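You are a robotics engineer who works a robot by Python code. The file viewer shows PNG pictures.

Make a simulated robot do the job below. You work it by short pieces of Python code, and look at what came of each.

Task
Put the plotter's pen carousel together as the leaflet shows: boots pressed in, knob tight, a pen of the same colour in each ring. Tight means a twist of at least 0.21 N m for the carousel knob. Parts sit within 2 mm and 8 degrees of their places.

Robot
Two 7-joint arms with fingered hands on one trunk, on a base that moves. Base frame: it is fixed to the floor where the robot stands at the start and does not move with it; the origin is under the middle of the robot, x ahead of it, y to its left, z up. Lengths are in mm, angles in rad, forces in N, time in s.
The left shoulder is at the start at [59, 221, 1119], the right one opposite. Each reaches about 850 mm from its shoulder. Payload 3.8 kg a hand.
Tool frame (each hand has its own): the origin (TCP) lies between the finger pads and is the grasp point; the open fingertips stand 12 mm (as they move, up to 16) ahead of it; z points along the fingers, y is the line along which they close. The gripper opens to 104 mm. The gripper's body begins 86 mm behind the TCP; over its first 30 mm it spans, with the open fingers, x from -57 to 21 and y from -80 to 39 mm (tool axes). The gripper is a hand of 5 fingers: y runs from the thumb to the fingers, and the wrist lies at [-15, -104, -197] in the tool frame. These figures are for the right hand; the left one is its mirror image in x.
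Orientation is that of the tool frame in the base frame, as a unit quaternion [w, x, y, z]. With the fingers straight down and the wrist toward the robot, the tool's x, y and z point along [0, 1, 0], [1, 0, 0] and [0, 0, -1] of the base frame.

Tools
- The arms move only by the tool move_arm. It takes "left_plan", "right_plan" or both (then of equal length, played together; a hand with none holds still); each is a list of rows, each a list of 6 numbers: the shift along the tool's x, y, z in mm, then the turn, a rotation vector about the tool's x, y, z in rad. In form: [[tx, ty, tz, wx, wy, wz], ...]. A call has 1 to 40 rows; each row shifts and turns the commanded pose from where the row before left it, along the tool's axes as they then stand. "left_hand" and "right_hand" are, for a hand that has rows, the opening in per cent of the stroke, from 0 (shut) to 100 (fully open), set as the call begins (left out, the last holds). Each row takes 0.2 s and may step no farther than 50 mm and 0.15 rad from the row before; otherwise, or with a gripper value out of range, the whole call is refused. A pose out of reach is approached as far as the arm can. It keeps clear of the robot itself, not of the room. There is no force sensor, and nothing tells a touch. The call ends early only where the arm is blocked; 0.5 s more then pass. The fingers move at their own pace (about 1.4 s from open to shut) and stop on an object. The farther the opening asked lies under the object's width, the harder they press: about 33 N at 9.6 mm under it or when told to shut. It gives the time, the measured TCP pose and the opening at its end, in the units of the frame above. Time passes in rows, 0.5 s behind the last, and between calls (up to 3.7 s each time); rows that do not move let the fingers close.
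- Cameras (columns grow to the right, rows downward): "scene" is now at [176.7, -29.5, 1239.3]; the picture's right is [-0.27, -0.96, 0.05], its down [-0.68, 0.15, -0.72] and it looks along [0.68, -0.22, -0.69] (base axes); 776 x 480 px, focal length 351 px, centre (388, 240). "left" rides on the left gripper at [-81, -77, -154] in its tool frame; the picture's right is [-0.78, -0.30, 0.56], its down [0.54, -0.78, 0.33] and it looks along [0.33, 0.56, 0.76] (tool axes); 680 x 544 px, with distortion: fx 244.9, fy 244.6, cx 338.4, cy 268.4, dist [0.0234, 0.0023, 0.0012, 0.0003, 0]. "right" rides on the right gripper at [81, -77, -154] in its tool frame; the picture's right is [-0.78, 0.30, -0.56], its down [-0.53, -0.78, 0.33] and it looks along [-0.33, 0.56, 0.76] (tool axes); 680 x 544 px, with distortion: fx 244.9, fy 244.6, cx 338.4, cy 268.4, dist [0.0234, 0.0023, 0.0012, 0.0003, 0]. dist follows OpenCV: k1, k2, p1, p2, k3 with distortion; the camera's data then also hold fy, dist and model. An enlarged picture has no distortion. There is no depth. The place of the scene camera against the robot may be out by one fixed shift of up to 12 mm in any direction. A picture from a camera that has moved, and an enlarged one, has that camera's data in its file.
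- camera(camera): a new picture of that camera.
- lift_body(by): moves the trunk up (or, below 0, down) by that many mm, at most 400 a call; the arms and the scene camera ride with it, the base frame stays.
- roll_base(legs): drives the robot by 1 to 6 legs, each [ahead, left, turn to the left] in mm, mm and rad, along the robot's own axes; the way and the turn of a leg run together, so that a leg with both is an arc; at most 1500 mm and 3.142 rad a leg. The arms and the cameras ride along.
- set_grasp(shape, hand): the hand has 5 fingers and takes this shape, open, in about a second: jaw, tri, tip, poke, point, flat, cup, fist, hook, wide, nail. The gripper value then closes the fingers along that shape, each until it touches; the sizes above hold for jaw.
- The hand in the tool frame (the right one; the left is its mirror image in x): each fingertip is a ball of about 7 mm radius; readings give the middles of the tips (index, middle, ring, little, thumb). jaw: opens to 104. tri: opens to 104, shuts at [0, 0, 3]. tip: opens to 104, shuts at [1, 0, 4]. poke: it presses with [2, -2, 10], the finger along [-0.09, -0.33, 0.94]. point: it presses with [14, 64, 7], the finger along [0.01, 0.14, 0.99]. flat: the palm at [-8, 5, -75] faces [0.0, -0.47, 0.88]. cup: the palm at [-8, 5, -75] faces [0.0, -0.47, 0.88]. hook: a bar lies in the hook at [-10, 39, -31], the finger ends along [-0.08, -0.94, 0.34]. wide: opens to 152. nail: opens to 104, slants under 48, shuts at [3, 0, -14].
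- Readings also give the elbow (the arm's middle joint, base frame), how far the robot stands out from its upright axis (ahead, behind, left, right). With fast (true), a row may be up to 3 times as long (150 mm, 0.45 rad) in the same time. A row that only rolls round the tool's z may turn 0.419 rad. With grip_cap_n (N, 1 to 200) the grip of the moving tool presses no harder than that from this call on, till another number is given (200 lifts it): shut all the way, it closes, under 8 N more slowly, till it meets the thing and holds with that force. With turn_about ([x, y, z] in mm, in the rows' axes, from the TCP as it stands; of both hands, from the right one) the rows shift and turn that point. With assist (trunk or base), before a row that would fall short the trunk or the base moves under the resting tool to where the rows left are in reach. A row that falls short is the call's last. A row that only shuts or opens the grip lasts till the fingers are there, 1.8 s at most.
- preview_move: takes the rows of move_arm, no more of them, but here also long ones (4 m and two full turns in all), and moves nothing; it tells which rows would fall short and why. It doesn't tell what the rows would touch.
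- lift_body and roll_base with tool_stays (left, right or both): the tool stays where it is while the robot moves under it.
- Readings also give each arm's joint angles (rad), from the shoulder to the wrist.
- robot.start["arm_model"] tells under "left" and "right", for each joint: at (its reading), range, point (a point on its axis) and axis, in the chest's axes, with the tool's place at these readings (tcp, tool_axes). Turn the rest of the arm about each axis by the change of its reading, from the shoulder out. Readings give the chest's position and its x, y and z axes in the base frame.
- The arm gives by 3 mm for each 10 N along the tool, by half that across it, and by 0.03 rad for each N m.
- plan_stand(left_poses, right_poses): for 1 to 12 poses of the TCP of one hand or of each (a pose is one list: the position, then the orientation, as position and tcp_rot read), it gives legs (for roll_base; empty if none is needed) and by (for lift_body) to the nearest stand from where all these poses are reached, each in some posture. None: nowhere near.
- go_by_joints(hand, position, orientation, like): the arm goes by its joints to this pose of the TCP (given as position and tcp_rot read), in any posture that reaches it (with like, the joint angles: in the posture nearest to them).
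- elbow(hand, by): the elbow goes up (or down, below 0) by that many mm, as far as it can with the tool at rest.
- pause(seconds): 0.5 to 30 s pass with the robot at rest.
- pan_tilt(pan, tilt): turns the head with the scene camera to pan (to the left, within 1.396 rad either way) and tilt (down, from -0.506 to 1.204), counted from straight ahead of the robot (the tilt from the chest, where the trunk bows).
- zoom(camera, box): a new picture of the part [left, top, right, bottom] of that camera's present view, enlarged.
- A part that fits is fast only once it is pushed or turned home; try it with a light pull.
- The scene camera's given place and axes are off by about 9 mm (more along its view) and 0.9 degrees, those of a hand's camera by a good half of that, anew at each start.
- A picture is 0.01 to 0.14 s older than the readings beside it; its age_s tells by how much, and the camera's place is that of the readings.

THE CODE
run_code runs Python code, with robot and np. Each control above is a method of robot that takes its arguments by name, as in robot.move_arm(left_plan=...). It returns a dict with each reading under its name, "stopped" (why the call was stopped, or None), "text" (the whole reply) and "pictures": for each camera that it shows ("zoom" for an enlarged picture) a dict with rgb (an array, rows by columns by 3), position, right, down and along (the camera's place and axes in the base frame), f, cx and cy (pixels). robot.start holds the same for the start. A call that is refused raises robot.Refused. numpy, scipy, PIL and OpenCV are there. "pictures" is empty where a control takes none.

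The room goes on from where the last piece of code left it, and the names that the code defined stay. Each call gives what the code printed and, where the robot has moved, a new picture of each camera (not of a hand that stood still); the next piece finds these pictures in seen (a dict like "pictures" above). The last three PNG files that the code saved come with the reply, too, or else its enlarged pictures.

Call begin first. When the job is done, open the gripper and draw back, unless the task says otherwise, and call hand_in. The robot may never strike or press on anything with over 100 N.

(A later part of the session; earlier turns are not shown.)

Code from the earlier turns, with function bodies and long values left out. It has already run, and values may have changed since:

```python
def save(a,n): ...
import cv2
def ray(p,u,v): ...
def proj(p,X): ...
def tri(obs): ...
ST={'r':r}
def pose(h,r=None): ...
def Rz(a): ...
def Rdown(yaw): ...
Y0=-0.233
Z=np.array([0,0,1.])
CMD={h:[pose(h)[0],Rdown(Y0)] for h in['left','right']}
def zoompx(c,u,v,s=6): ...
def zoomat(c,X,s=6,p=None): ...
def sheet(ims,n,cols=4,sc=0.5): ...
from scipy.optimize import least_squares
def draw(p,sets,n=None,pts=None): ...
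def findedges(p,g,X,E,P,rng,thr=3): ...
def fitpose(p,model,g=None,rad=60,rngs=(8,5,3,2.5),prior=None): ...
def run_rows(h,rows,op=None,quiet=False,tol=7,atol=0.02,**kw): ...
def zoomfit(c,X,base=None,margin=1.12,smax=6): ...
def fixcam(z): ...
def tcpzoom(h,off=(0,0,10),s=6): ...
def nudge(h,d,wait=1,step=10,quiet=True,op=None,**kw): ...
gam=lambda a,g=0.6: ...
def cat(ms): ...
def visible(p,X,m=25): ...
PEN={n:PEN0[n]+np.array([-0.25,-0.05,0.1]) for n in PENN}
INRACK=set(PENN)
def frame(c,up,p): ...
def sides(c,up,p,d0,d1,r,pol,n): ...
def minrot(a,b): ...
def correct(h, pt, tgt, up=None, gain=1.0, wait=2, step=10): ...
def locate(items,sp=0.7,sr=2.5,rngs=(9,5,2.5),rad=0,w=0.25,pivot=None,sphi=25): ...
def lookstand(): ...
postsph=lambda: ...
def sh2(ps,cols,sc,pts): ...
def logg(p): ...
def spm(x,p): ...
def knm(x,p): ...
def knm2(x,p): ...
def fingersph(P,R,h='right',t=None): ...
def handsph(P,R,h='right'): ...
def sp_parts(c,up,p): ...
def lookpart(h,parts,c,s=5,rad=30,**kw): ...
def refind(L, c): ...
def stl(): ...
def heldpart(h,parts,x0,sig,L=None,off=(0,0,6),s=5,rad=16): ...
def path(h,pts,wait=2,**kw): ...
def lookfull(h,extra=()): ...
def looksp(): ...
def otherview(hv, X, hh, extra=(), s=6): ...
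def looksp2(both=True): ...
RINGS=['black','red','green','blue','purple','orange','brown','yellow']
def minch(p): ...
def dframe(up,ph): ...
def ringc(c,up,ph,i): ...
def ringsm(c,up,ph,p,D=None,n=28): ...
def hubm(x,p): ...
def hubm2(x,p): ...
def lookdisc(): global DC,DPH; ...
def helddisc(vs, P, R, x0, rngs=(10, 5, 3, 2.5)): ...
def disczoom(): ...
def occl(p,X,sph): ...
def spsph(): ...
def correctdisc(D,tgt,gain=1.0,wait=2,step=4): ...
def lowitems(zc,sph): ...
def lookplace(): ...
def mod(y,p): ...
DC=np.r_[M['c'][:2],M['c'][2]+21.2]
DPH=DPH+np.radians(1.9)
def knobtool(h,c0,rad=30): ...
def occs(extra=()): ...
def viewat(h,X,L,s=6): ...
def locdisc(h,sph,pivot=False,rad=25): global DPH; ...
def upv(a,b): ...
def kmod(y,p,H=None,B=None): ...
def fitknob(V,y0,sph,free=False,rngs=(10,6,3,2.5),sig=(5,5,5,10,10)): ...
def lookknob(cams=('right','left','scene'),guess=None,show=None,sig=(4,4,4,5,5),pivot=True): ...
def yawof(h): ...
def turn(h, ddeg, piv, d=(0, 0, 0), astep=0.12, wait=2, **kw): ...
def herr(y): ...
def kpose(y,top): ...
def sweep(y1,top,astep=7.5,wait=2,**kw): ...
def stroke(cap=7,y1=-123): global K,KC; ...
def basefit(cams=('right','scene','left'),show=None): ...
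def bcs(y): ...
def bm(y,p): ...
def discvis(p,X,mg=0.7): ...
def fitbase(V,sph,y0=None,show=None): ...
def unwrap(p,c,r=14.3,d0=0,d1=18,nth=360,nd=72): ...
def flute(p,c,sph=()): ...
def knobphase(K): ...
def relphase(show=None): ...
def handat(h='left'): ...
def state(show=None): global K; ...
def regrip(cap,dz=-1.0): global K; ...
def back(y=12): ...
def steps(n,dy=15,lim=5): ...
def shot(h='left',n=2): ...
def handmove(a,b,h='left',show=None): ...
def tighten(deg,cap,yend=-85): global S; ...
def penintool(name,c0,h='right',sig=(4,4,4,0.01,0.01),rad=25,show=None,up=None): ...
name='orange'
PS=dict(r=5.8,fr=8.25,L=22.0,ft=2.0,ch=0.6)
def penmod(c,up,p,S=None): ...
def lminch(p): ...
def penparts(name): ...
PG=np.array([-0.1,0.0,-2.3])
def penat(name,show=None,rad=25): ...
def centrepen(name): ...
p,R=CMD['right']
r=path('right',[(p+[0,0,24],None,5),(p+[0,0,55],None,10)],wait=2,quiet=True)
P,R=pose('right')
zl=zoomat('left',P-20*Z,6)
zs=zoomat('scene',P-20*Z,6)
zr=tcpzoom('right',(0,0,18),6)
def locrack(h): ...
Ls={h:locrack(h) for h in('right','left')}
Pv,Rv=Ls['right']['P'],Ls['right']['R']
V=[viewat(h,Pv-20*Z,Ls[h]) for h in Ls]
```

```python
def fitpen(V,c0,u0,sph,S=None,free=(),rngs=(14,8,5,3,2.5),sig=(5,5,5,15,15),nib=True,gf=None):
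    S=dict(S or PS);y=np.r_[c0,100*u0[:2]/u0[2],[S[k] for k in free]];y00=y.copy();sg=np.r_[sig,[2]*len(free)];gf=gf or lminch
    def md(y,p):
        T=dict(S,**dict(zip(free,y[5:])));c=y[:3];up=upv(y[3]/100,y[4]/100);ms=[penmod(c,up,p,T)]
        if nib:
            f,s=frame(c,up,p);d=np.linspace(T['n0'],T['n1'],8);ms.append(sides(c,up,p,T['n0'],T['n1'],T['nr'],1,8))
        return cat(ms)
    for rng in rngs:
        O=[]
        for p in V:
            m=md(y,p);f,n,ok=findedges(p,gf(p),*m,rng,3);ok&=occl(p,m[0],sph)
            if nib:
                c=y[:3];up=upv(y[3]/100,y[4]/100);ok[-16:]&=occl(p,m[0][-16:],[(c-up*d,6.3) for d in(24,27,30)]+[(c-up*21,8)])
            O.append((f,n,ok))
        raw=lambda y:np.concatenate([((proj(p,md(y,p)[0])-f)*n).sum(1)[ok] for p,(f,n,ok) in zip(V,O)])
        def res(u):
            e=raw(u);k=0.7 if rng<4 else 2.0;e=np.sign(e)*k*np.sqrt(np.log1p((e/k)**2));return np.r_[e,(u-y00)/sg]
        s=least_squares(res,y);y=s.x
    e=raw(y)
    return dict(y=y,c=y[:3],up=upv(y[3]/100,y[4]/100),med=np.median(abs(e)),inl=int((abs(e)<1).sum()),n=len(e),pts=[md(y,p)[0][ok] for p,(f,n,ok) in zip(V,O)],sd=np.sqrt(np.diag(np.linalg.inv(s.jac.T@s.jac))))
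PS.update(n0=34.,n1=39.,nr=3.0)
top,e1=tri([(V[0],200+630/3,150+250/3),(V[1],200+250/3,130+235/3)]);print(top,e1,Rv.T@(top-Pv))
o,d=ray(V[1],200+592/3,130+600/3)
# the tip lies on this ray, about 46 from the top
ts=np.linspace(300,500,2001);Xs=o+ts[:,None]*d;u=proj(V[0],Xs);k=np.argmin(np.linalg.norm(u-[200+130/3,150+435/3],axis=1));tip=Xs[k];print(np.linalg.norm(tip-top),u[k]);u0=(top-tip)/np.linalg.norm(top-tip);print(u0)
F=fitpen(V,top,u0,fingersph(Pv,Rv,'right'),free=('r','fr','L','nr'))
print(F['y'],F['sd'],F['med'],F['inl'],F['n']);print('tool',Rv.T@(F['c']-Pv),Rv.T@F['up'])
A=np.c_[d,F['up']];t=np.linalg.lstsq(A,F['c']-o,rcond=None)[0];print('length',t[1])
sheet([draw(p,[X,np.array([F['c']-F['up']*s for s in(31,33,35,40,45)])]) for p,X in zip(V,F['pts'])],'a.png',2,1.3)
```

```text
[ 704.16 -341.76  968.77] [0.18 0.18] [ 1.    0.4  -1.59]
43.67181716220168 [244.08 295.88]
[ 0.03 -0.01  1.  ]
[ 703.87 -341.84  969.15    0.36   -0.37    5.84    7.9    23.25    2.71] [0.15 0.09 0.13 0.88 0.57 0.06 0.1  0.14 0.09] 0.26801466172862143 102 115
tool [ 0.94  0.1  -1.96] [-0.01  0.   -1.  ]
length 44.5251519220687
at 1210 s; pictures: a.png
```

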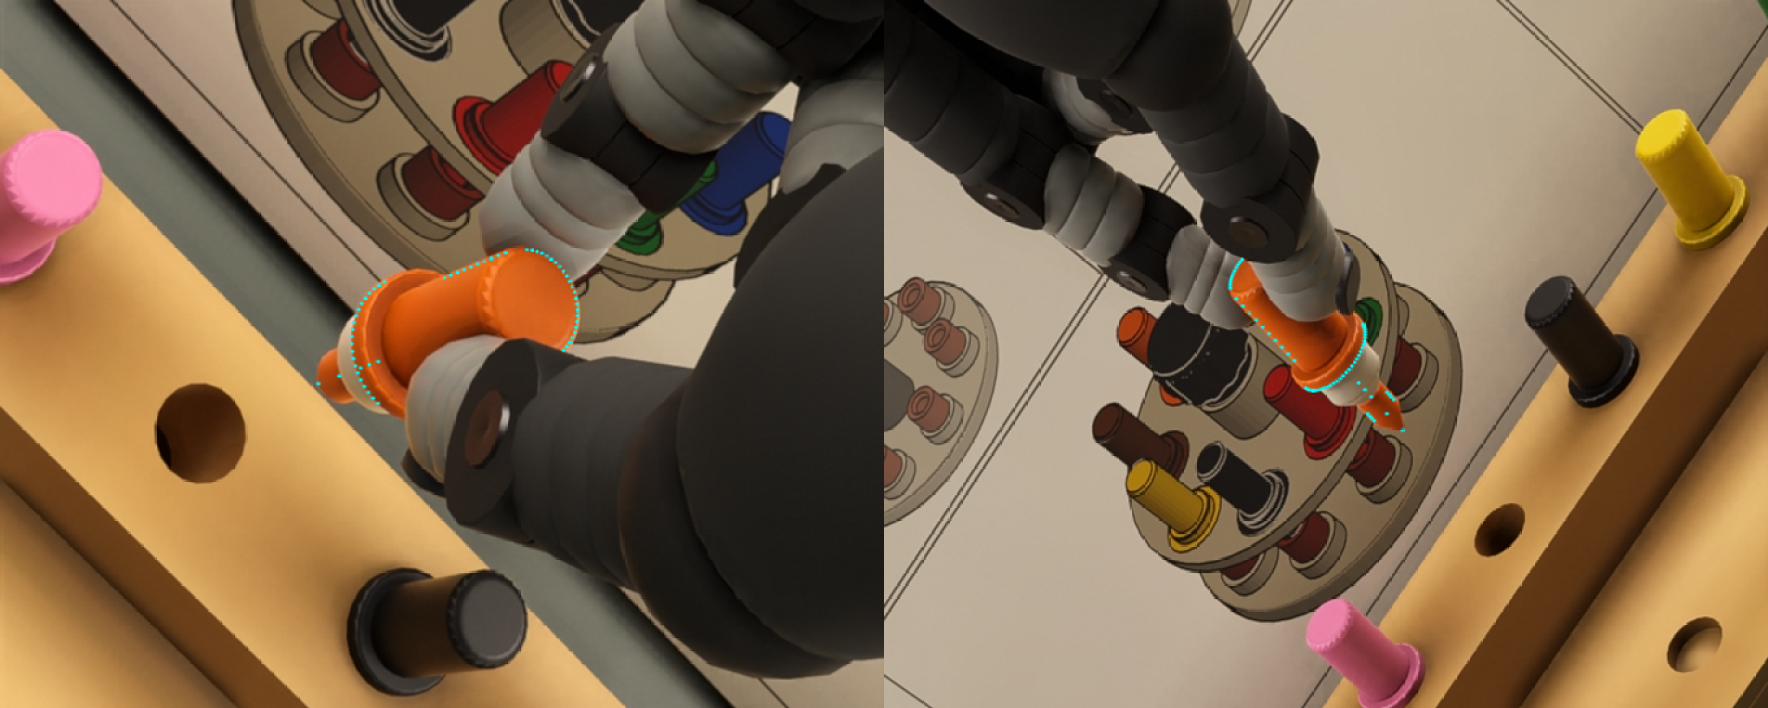

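```python
PS.update(r=5.86,fr=8.1,L=22.7,nr=2.8,n0=34,n1=39.5);PLEN=44.5
ORDER=['orange','purple','blue','green','yellow','brown','red','black'];PLACED=[]
def ringof(n): return ringc(DC,Z,DPH,RINGS.index(n))
def bootof(n):
    c=ringof(n);t=np.radians(-REL);d=c-DC;return np.r_[(DC+Rz(t)@d)[:2]+BOFF,897.15]
REL=-1.45;BOFF=np.array([0.2,-0.15])
def cyld(X,c,r,top):
    a=np.linalg.norm(X[:2]-c[:2])-r;b=X[2]-top
    return np.hypot(max(a,0),max(b,0)) if max(a,b)>0 else max(a,b)
def clear(n,yaw,placed,half=15.0,zt=-2.0):
    R=Rdown(Y0+np.radians(yaw));P=np.r_[ringof(n)[:2],DC[2]+22.7+zt]
    t=np.array([[0,half,4.3],[-9,-3,-50],[-25,-6,-58],[-36,-6,-64],[0,-half,3.5]]);S=fingersph(P,R,'right',t)+[(P+R@np.array(c),r) for c,r in(((-12,0,-33),10),((-12,15,-36),10),((-27,0,-38),10))]
    ob=[(DC,14.5,942.4)]+[(ringof(m),5.85,DC[2]+22.7) for m in placed]
    return min(cyld(X,*o)-r for X,r in S for o in ob)
for i,n in enumerate(ORDER):
    print(n,round(np.degrees(np.arctan2(*(ringof(n)-DC)[[1,0]])-Y0)%360,1),[(y,round(clear(n,y,ORDER[:i]),1)) for y in range(-40,136,5) if clear(n,y,ORDER[:i])>0.5])
```

```text
orange 44.5 [(-40, np.float64(14.4)), (-35, np.float64(14.5)), (-30, np.float64(14.7)), (-25, np.float64(14.2)), (-20, np.float64(12.2)), (-15, np.float64(9.9)), (-10, np.float64(7.7)), (-5, np.float64(5.4)), (0, np.float64(3.2)), (5, np.float64(0.9)), (85, np.float64(1.3)), (90, np.float64(3.6)), (95, np.float64(5.9)), (100, np.float64(8.1)), (105, np.float64(10.4)), (110, np.float64(12.6)), (115, np.float64(14.6)), (120, np.float64(16.4)), (125, np.float64(17.8)), (130, np.float64(19.1)), (135, np.float64(20.3))]
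purple 359.5 [(40, np.float64(1.3)), (45, np.float64(3.6)), (50, np.float64(5.9)), (55, np.float64(8.1)), (60, np.float64(10.3)), (65, np.float64(8.5)), (70, np.float64(6.6)), (75, np.float64(4.7)), (80, np.float64(2.8)), (85, np.float64(1.0))]
blue 314.5 [(-5, np.float64(1.3)), (0, np.float64(3.6)), (5, np.float64(5.9)), (10, np.float64(8.1)), (15, np.float64(10.3)), (20, np.float64(8.5)), (25, np.float64(6.6)), (30, np.float64(4.7)), (35, np.float64(2.8)), (40, np.float64(1.0)), (95, np.float64(1.3))]
green 269.5 [(-40, np.float64(5.9)), (-35, np.float64(8.1)), (-30, np.float64(10.3)), (-25, np.float64(8.5)), (-20, np.float64(6.6)), (-15, np.float64(4.7)), (-10, np.float64(2.8)), (-5, np.float64(1.0)), (50, np.float64(1.3)), (125, np.float64(0.5)), (130, np.float64(2.9)), (135, np.float64(5.1))]
yellow 134.5 [(-10, np.float64(0.5)), (-5, np.float64(2.9)), (0, np.float64(5.1)), (5, np.float64(7.4)), (10, np.float64(9.6)), (15, np.float64(11.8)), (20, np.float64(14.0)), (25, np.float64(14.9)), (30, np.float64(14.7)), (35, np.float64(14.5)), (40, np.float64(14.4)), (45, np.float64(14.4)), (50, np.float64(14.4)), (55, np.float64(14.5)), (60, np.float64(14.7)), (65, np.float64(14.2)), (70, np.float64(12.2)), (75, np.float64(9.9)), (80, np.float64(7.7)), (85, np.float64(5.4)), (90, np.float64(3.2)), (95, np.float64(0.9))]
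brown 89.5 []
red 224.5 [(5, np.float64(1.3)), (80, np.float64(0.5)), (85, np.float64(2.9)), (90, np.float64(5.1)), (95, np.float64(7.4)), (100, np.float64(9.6)), (105, np.float64(9.1)), (110, np.float64(7.4)), (115, np.float64(5.6)), (120, np.float64(3.7)), (125, np.float64(1.8))]
black 179.5 [(-40, np.float64(1.3)), (35, np.float64(0.5)), (40, np.float64(1.0))]
at 1210 s; pictures: none, as the robot has not moved
```

```python
YAW=dict(orange=-22,purple=62,blue=16,green=-28,yellow=40,brown=-2,red=102,black=88)
PT=dict(t=Rv.T@(F['c']-Pv),u=Rv.T@F['up'])
KS=[(np.r_[DC[:2],z],r) for z,r in((912,13),(918,13),(928,14),(934,15),(937,13))]
def pensph(c,up=Z,low=False): return [(c-up*d,6.2) for d in(3,7,11,15)]+[(c-up*20,8.3)]+([(c-up*d,r) for d,r in((26,6.2),(30,6),(35,3.5),(39,3.5),(42,2.5))] if low else [])
def placedsph(): return [s for m in PLACED for s in pensph(ringof(m)+22.7*Z)]
def tgtof(n): return ringof(n)[:2]+0.3*(bootof(n)[:2]-ringof(n)[:2])
def lookpen(n,cams=('right','left','scene'),show=None,wide=False,free=()):
    P,R=pose('right');c=P+R@PT['t'];u=R@PT['u']
    hs=handsph(P,R,'right');sph=hs+KS+placedsph()+pensph(c,u,True)
    Ls={}
    for h in cams:
        try: L=locdisc(h,sph,pivot=h=='right')
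        except Exception as e:
            if h=='right': raise
            continue
        if h=='right' or (L['n']>50 and L['inl']>0.6*L['n'] and L['med']<0.6): Ls[h]=L
    Pv,Rv=Ls['right']['P'],Ls['right']['R'];ST['Pv']=Pv;c=Pv+Rv@PT['t'];u=Rv@PT['u']
    V=[viewat(h,c-22*Z,Ls[h]) for h in Ls]
    F=fitpen(V,c,u,handsph(Pv,Rv,'right')+KS+placedsph(),rngs=(12,7,4,2.5) if wide else (7,4,2.5),sig=(2,2,2,6,6),nib=c[2]-41>DC[2],free=free)
    PT.update(t=Rv.T@(F['c']-Pv),u=Rv.T@F['up']);F.update(V=V,Pv=Pv,Rv=Rv)
    F['low']=F['c']-F['up']*32;F['e']=F['low'][:2]-tgtof(n);F['h']=F['c'][2]-PS['L']-DC[2]
    print(' t',ST['r']['time_s'],'off',F['e'],'flange up',F['h'].round(2),'tilt%',F['y'][3:5].round(1),'tool',PT['t'],F['med'].round(2),F['inl'],F['n'],'|',{h:(int(L['inl']),int(L['n'])) for h,L in Ls.items()},'hand-cmd',Pv-CMD['right'][0],'op',ST['r']['right_opening'])
    if show: sheet([draw(p,[X]) for p,X in zip(V,F['pts'])],show,2,1.0)
    return F
def carry(n):
    p,R=CMD['right'];R1=Rdown(Y0+np.radians(YAW[n]));R1=minrot(R1@PT['u'],Z)@R1;off=R1@(PT['t']-32*PT['u'])
    p1=np.r_[tgtof(n)-off[:2],DC[2]+22.7+30+2];hi=np.r_[p1[:2],1000]
    return path('right',[(np.r_[p[:2]+0.15*(hi-p)[:2],1000],None,25),(hi,R1,30),(p1,None,14)],wait=2,quiet=True)
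r=carry(name);F=lookpen(name,show='a.png',wide=True,free=('r','fr','L','nr'));print(F['y'],F['sd'])
```

```text
t 1212.8 off [-3.48  0.33] flange up 34.77 tilt% [0.7 0.8] tool [ 0.83  0.47 -1.29] 0.22 135 150 | {'right': (151, 151), 'left': (168, 183), 'scene': (197, 197)} hand-cmd [-3.5   0.88  1.5 ] op 4.2
[ 519.59 -373.94  966.46    0.66    0.83    6.03    8.15   23.08    3.07] [0.07 0.1  0.13 0.38 0.46 0.04 0.05 0.15 0.06]
at 1213 s; pictures: scene, right, a.png
```

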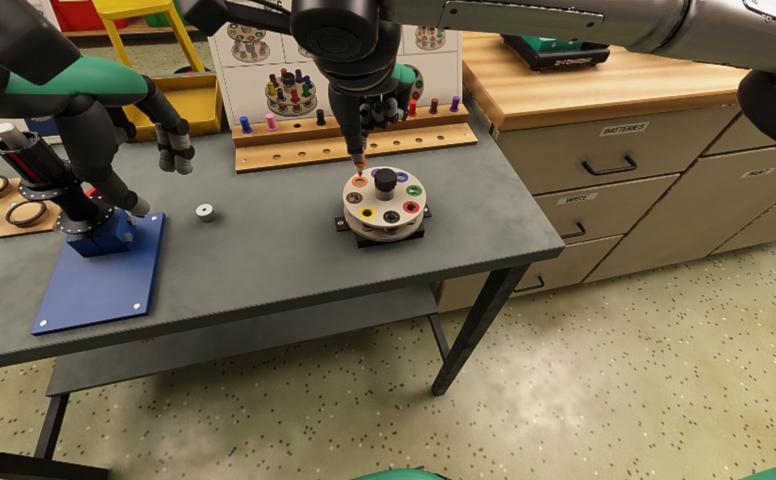

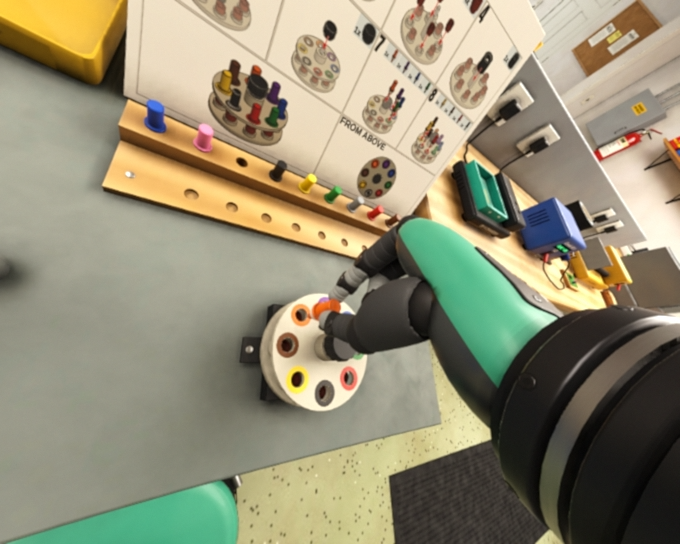

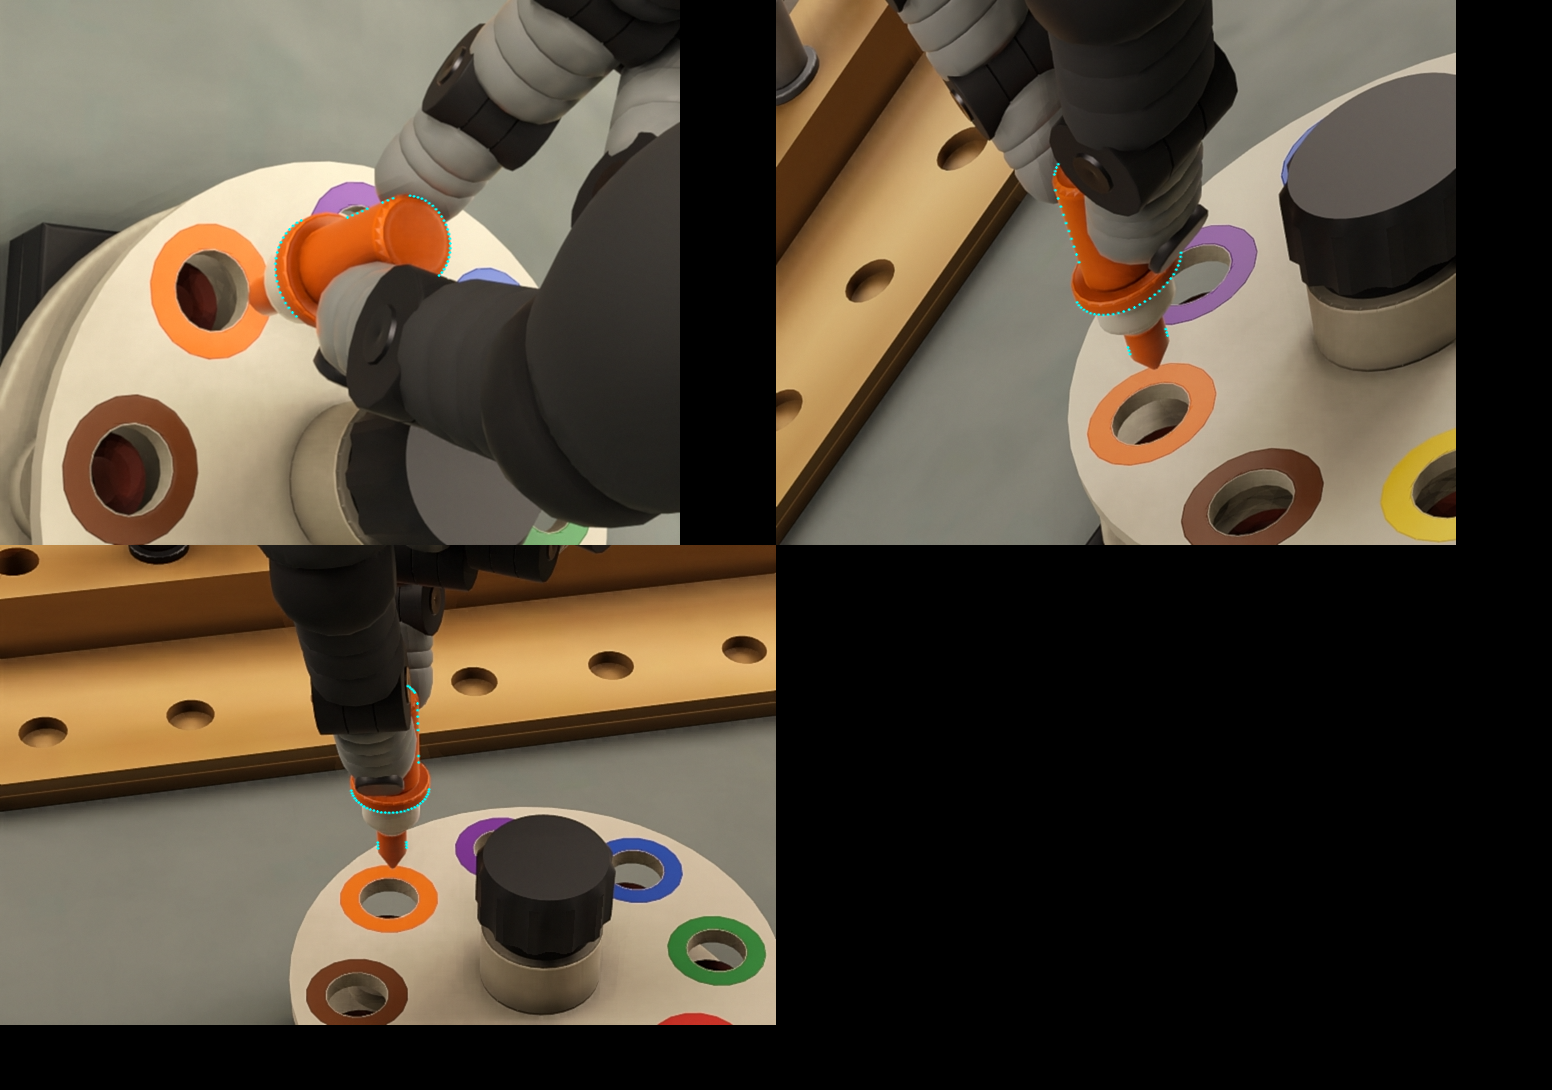

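```python
PS.update(r=6.0,fr=8.15,L=23.0,nr=3.0)
def movepen(F,h,gain=0.8,tilt=0.7,step=6):
    d=np.r_[-gain*F['e'],h-F['h']]
    if tilt and np.linalg.norm(F['up'][:2])>0.012: return correct('right',F['low'],F['low']+d,F['up'],gain=tilt,step=step)
    return nudge('right',d,wait=2,step=step)
def approach(n,F):
    movepen(F,25,1.0);F=lookpen(n)
    for i in range(3):
        if np.linalg.norm(F['e'])<1.3: break
        movepen(F,25);F=lookpen(n)
    movepen(F,13);F=lookpen(n,show='a.png')
    for i in range(4):
        if np.linalg.norm(F['e'])<0.55: break
        movepen(F,12.5,0.7);F=lookpen(n,show='a.png')
    return F
F=approach(name,F)
movepen(F,7,0.6,0,3);F=lookpen(name,show='a.png')
```

```text
t 1213.7 off [0.71 0.03] flange up 24.49 tilt% [1.3 0.5] tool [ 0.8   0.5  -1.26] 0.25 130 148 | {'right': (141, 142), 'left': (167, 181), 'scene': (195, 195)} hand-cmd [-2.57  0.83  1.32] op 4.4
 t 1214.9 off [ 0.16 -0.57] flange up 12.98 tilt% [0.5 0.5] tool [ 0.69  0.28 -1.62] 0.22 121 129 | {'right': (135, 136), 'left': (138, 159), 'scene': (192, 192)} hand-cmd [-2.28  0.34  0.93] op 5.3
 t 1215.6 off [0.02 0.98] flange up 12.46 tilt% [ 0.5 -0.2] tool [ 0.59  0.4  -1.48] 0.22 119 128 | {'right': (133, 133), 'left': (144, 160), 'scene': (193, 193)} hand-cmd [-2.33  1.4   1.03] op 5.3
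 t 1216.3 off [-0.25 -0.12] flange up 12.08 tilt% [0.5 0.1] tool [ 0.67  0.32 -1.62] 0.2 119 129 | {'right': (134, 134), 'left': (135, 158), 'scene': (191, 191)} hand-cmd [-2.59  1.    0.47] op 5.3
 t 1217.2 off [-0.34  0.11] flange up 7.57 tilt% [0.9 0.5] tool [ 0.65  0.35 -1.56] 0.31 112 128 | {'right': (132, 132), 'left': (139, 157), 'scene': (191, 191)} hand-cmd [-2.69  1.27  1.1 ] op 5.3
at 1217 s; pictures: scene, right, a.png
```

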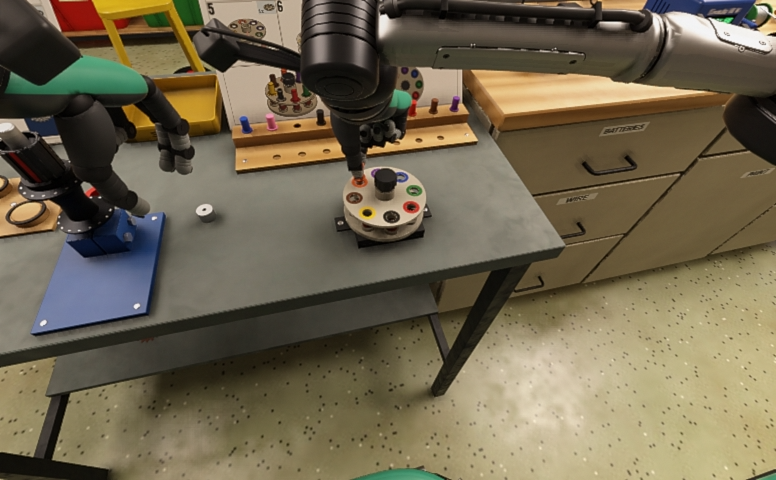

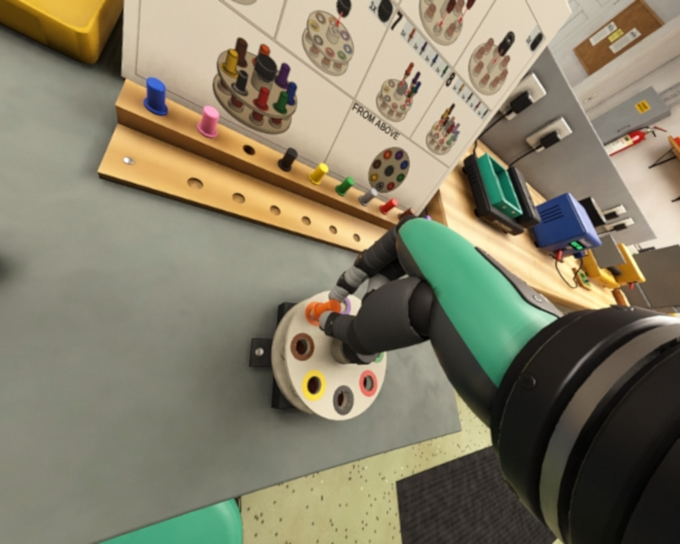

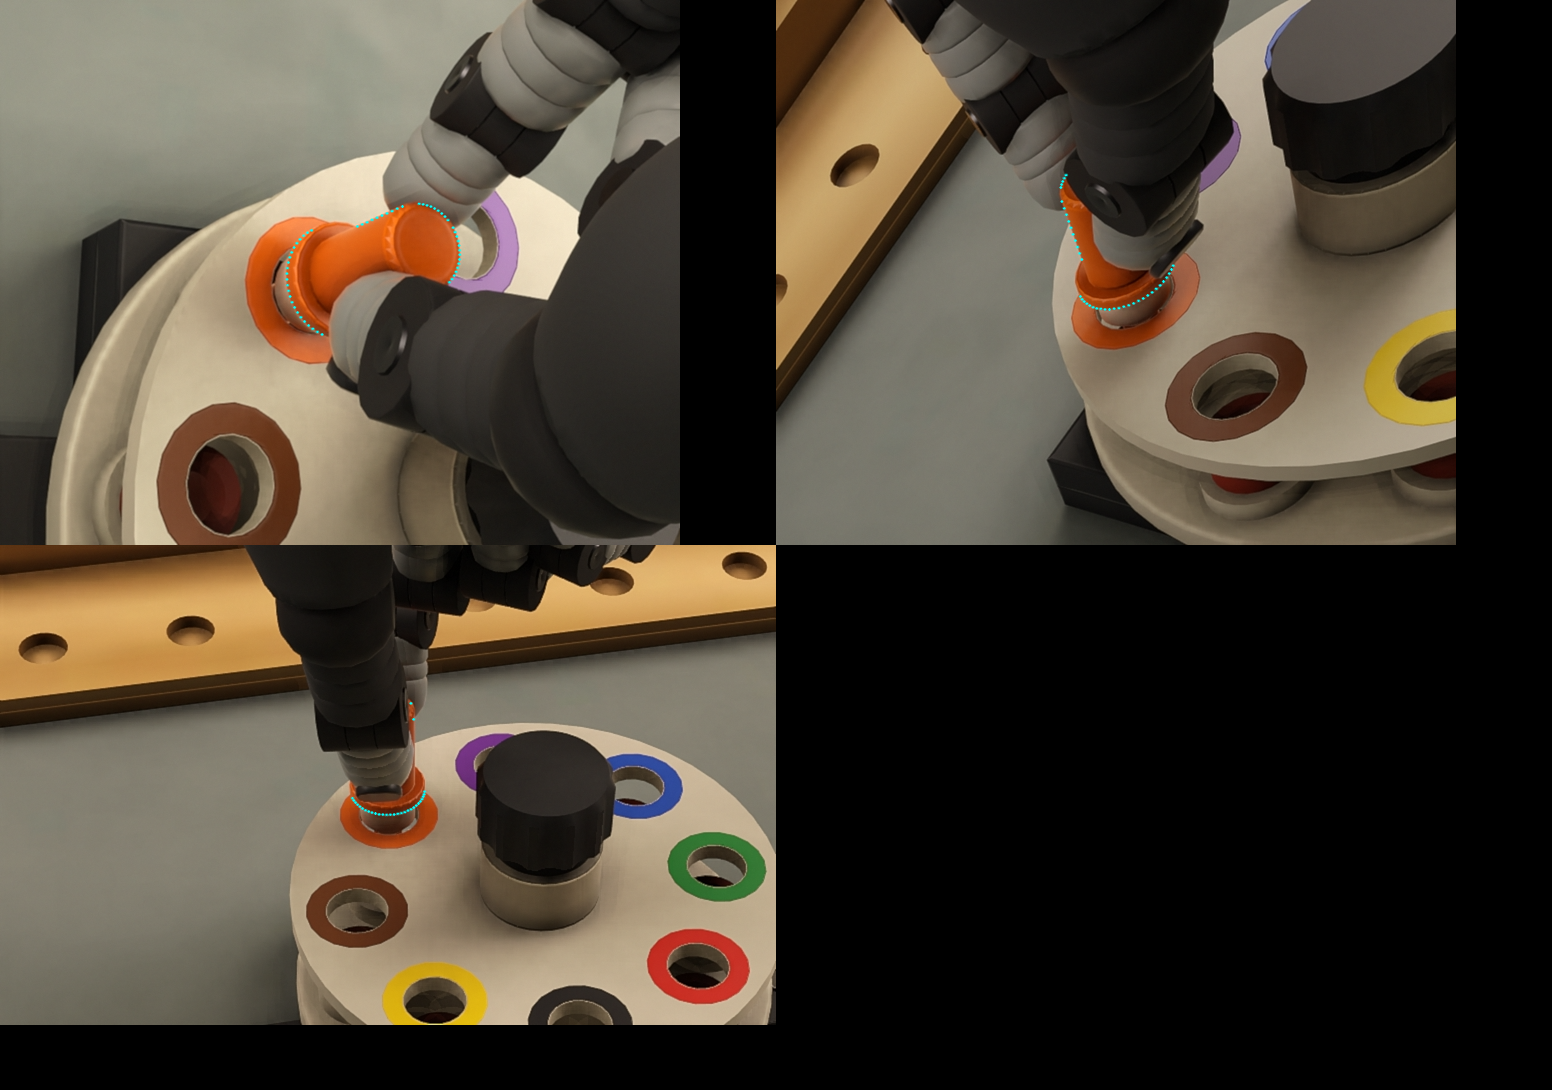

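```python
movepen(F,3,0.4,0,2.5);F=lookpen(name,show='a.png')
movepen(F,0,0.3,0,1.5);F=lookpen(name,show='a.png')
```

```text
t 1218.1 off [ 0.32 -0.49] flange up 2.85 tilt% [1.1 2.3] tool [ 0.86  0.18 -1.72] 0.31 104 121 | {'right': (131, 131), 'left': (141, 156), 'scene': (188, 188)} hand-cmd [-2.09  1.04  0.79] op 5.3
 t 1219.0 off [-0.7   0.58] flange up 0.01 tilt% [1.6 0.2] tool [ 0.64  0.36 -1.7 ] 0.3 69 81 | {'right': (132, 132), 'left': (135, 155), 'scene': (188, 188)} hand-cmd [-2.92  1.63  0.81] op 5.3
at 1219 s; pictures: scene, right, a.png
```

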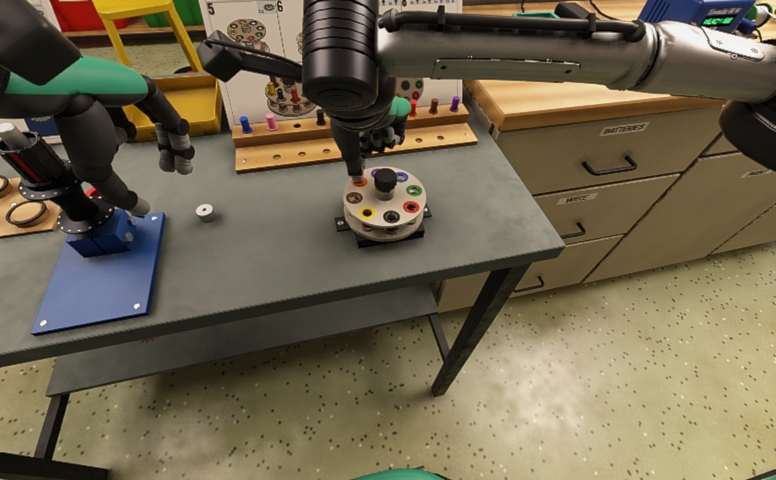

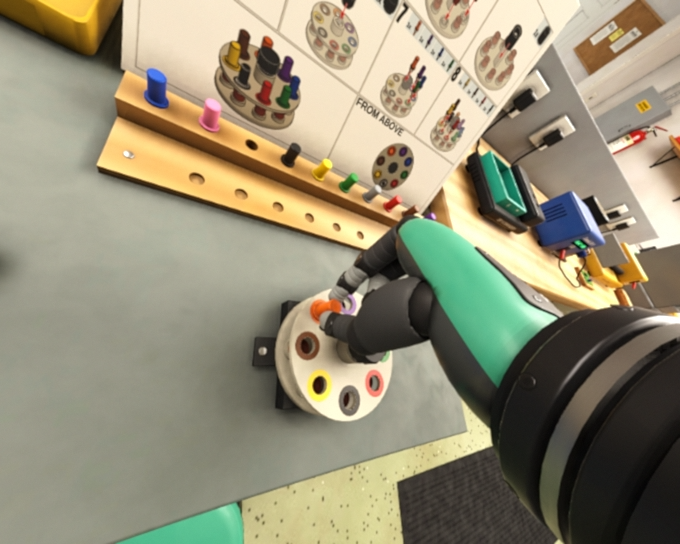

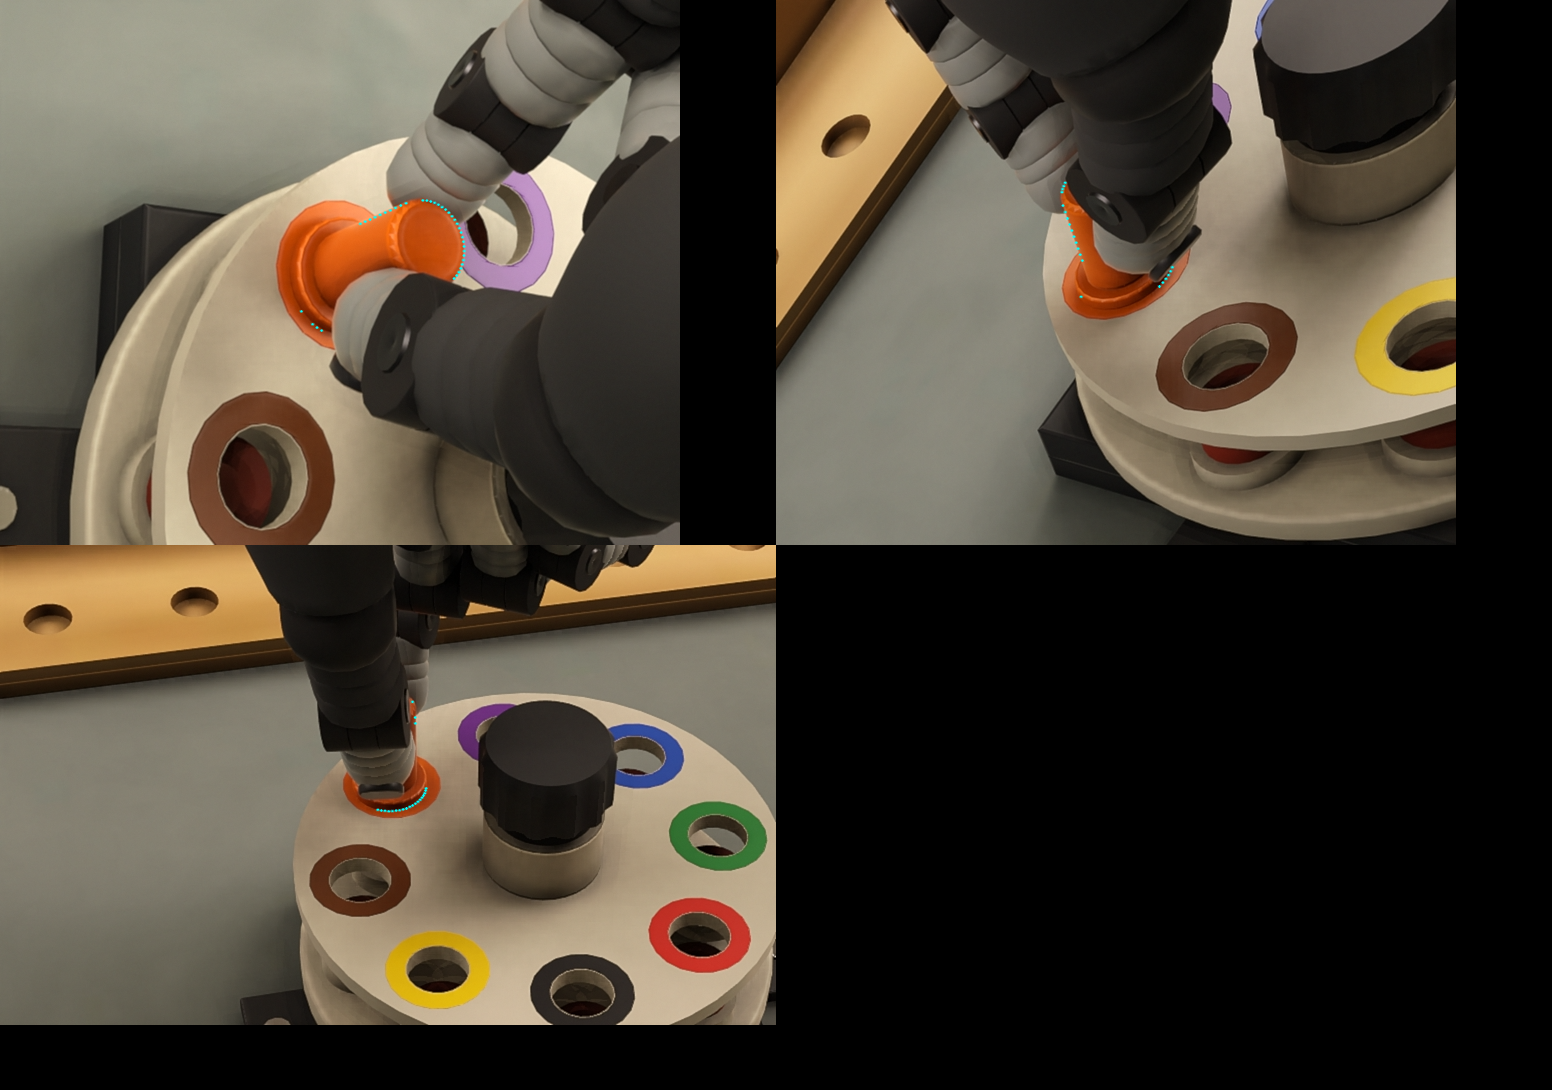

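```python
def checkpens(names,cams=('right','left','scene'),show=None):
    P,R=pose('right');hs=handsph(P,R,'right');sph=hs+KS+placedsph();Ls={}
    for h in cams:
        L=locdisc(h,sph,pivot=h=='right')
        if L['n']>50 and L['inl']>0.6*L['n'] and L['med']<0.6: Ls[h]=L
    out={}
    for n in names:
        c=ringof(n)+23*Z;V=[viewat(h,c-10*Z,Ls[h]) for h in Ls]
        oth=[s for m in PLACED if m!=n for s in pensph(ringof(m)+23*Z)]
        F=fitpen(V,c,Z,hs+KS+oth,rngs=(9,5,3,2.5),sig=(2,2,3,5,5),nib=False);F['V']=V;fl=F['c']-23*F['up'];out[n]=F
        print('  ',n,'flange-ring',fl-ringof(n),'tilt deg',np.degrees(np.arccos(F['up'][2])).round(1),F['y'][3:5],F['med'].round(2),F['inl'],F['n'],list(Ls))
    if show: sheet([draw(p,[X]) for p,X in zip(V,F['pts'])],show,2,1.0)
    return out
def release(n,op=20):
    run_rows('right',[[0.]*6]*4,op=op,quiet=True);print('   tips',ST['r']['right_fingertips'][0],ST['r']['right_fingertips'][4])
    p,R=CMD['right'];path('right',[(p+[0,0,16],None,6),(p+[0,0,55],None,15)],wait=2,quiet=True);PLACED.append(n)
nudge('right',[0.2,-0.2,-1.2],wait=2);F=lookpen(name)
release(name)
o=checkpens([name],show='a.png')
```

```text
t 1219.7 off [0.28 0.37] flange up -0.11 tilt% [ 1.6 -0.7] tool [ 0.52  0.42 -1.62] 0.2 74 83 | {'right': (129, 129), 'left': (136, 155), 'scene': (189, 189)} hand-cmd [-2.11  1.46  1.97] op 5.3
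   tips [0.0, 17.7, 3.6] [0.2, -19.5, 3.2]
   orange flange-ring [ 0.24  0.58 -0.32] tilt deg 0.4 [ 0.32 -0.69] 0.21 193 204 ['right', 'left', 'scene']
at 1223 s; pictures: scene, right, a.png
```

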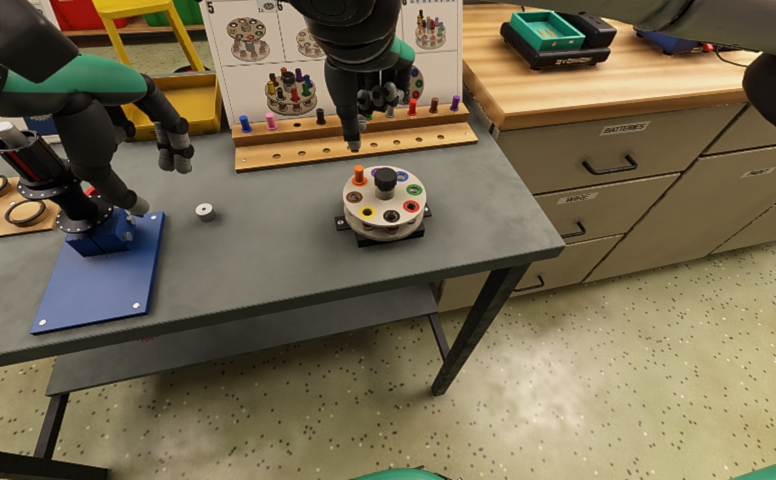

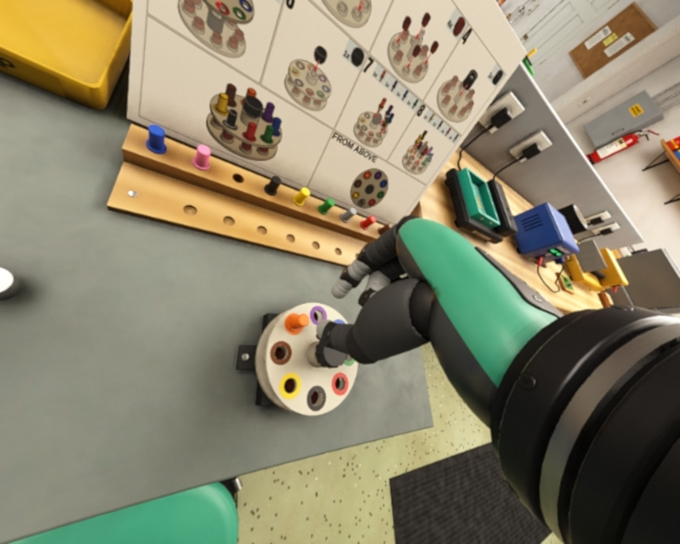

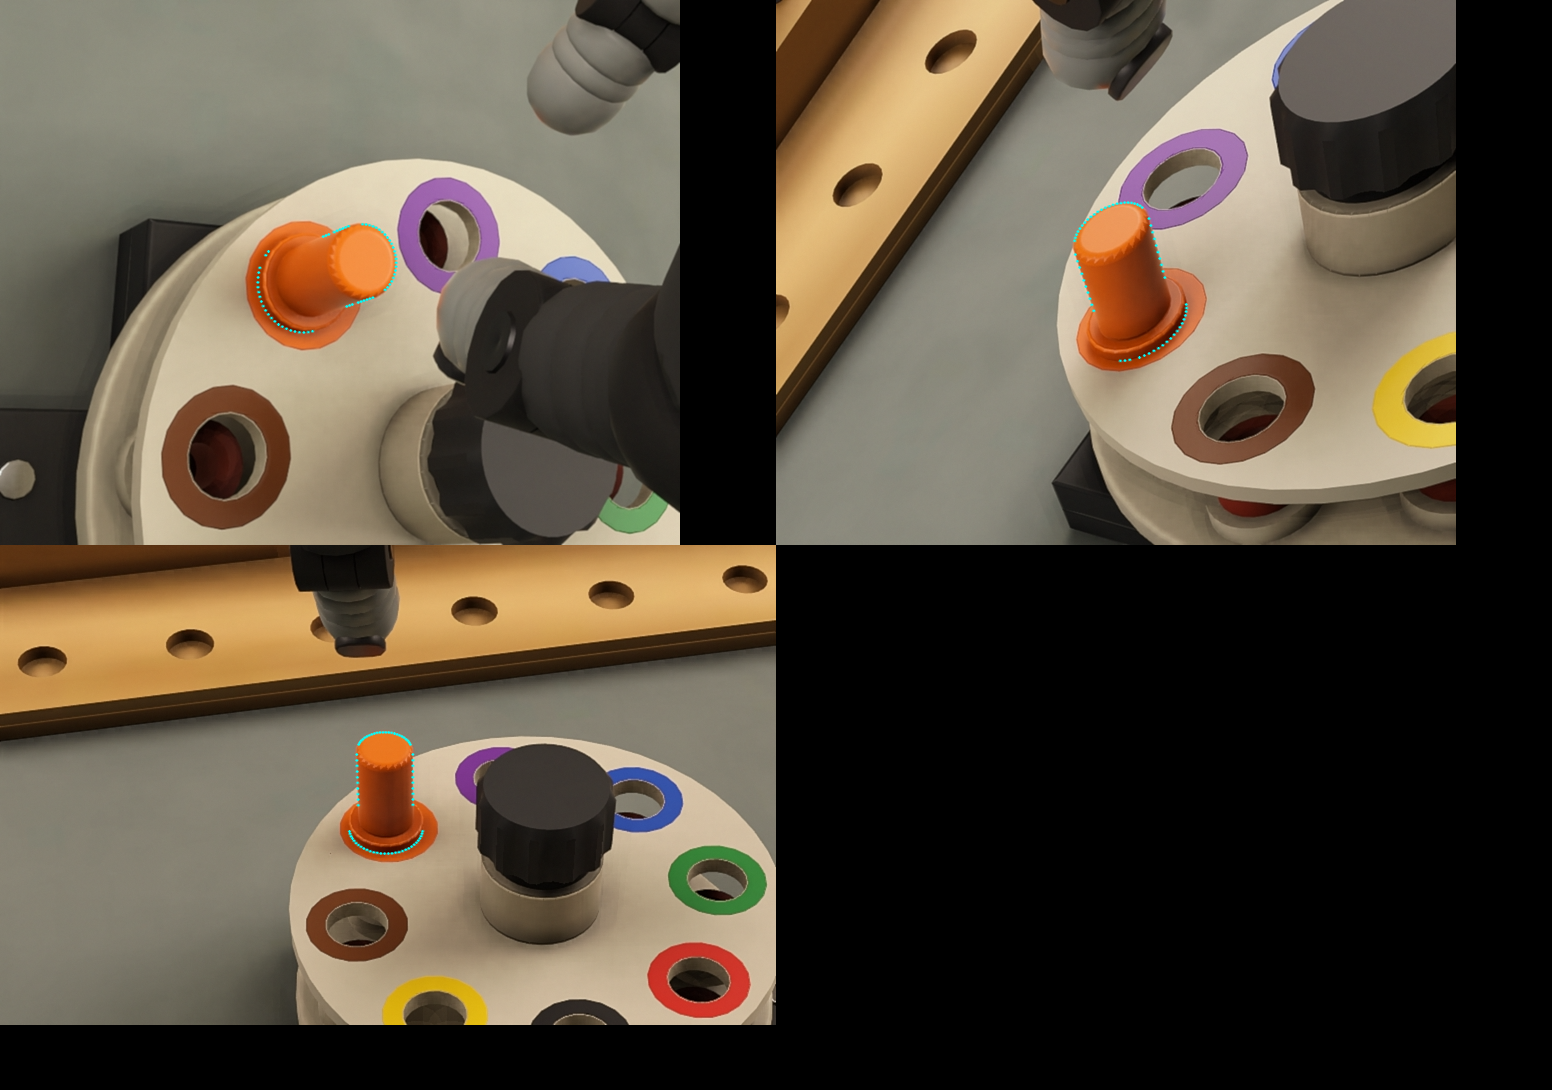

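```python
def cropat(p,X,w=70,k=5):
    u=proj(p,X).astype(int);return cv2.resize(gam(p['rgb'],0.7)[u[1]-w:u[1]+w,u[0]-w:u[0]+w],None,fx=k,fy=k,interpolation=cv2.INTER_CUBIC)
V=o['orange']['V'];zs=zoomat('scene',PEN['yellow']-20*Z,6);zl=fixcam(zoomat('left',PEN['yellow']-20*Z,6))
sheet([cropat(V[1],ringof('orange')+3*Z,80,4),cropat(V[2],ringof('orange')+3*Z,80,4),cropat(zl,PEN['yellow']-18*Z,64,5),cropat(zs,PEN['yellow']-18*Z,64,5)],'a.png',2,1.0)
z=zoompx('right',245,120,6);save(z['rgb'],'b.png')
```

```text
at 1223 s; pictures: a.png, b.png
```

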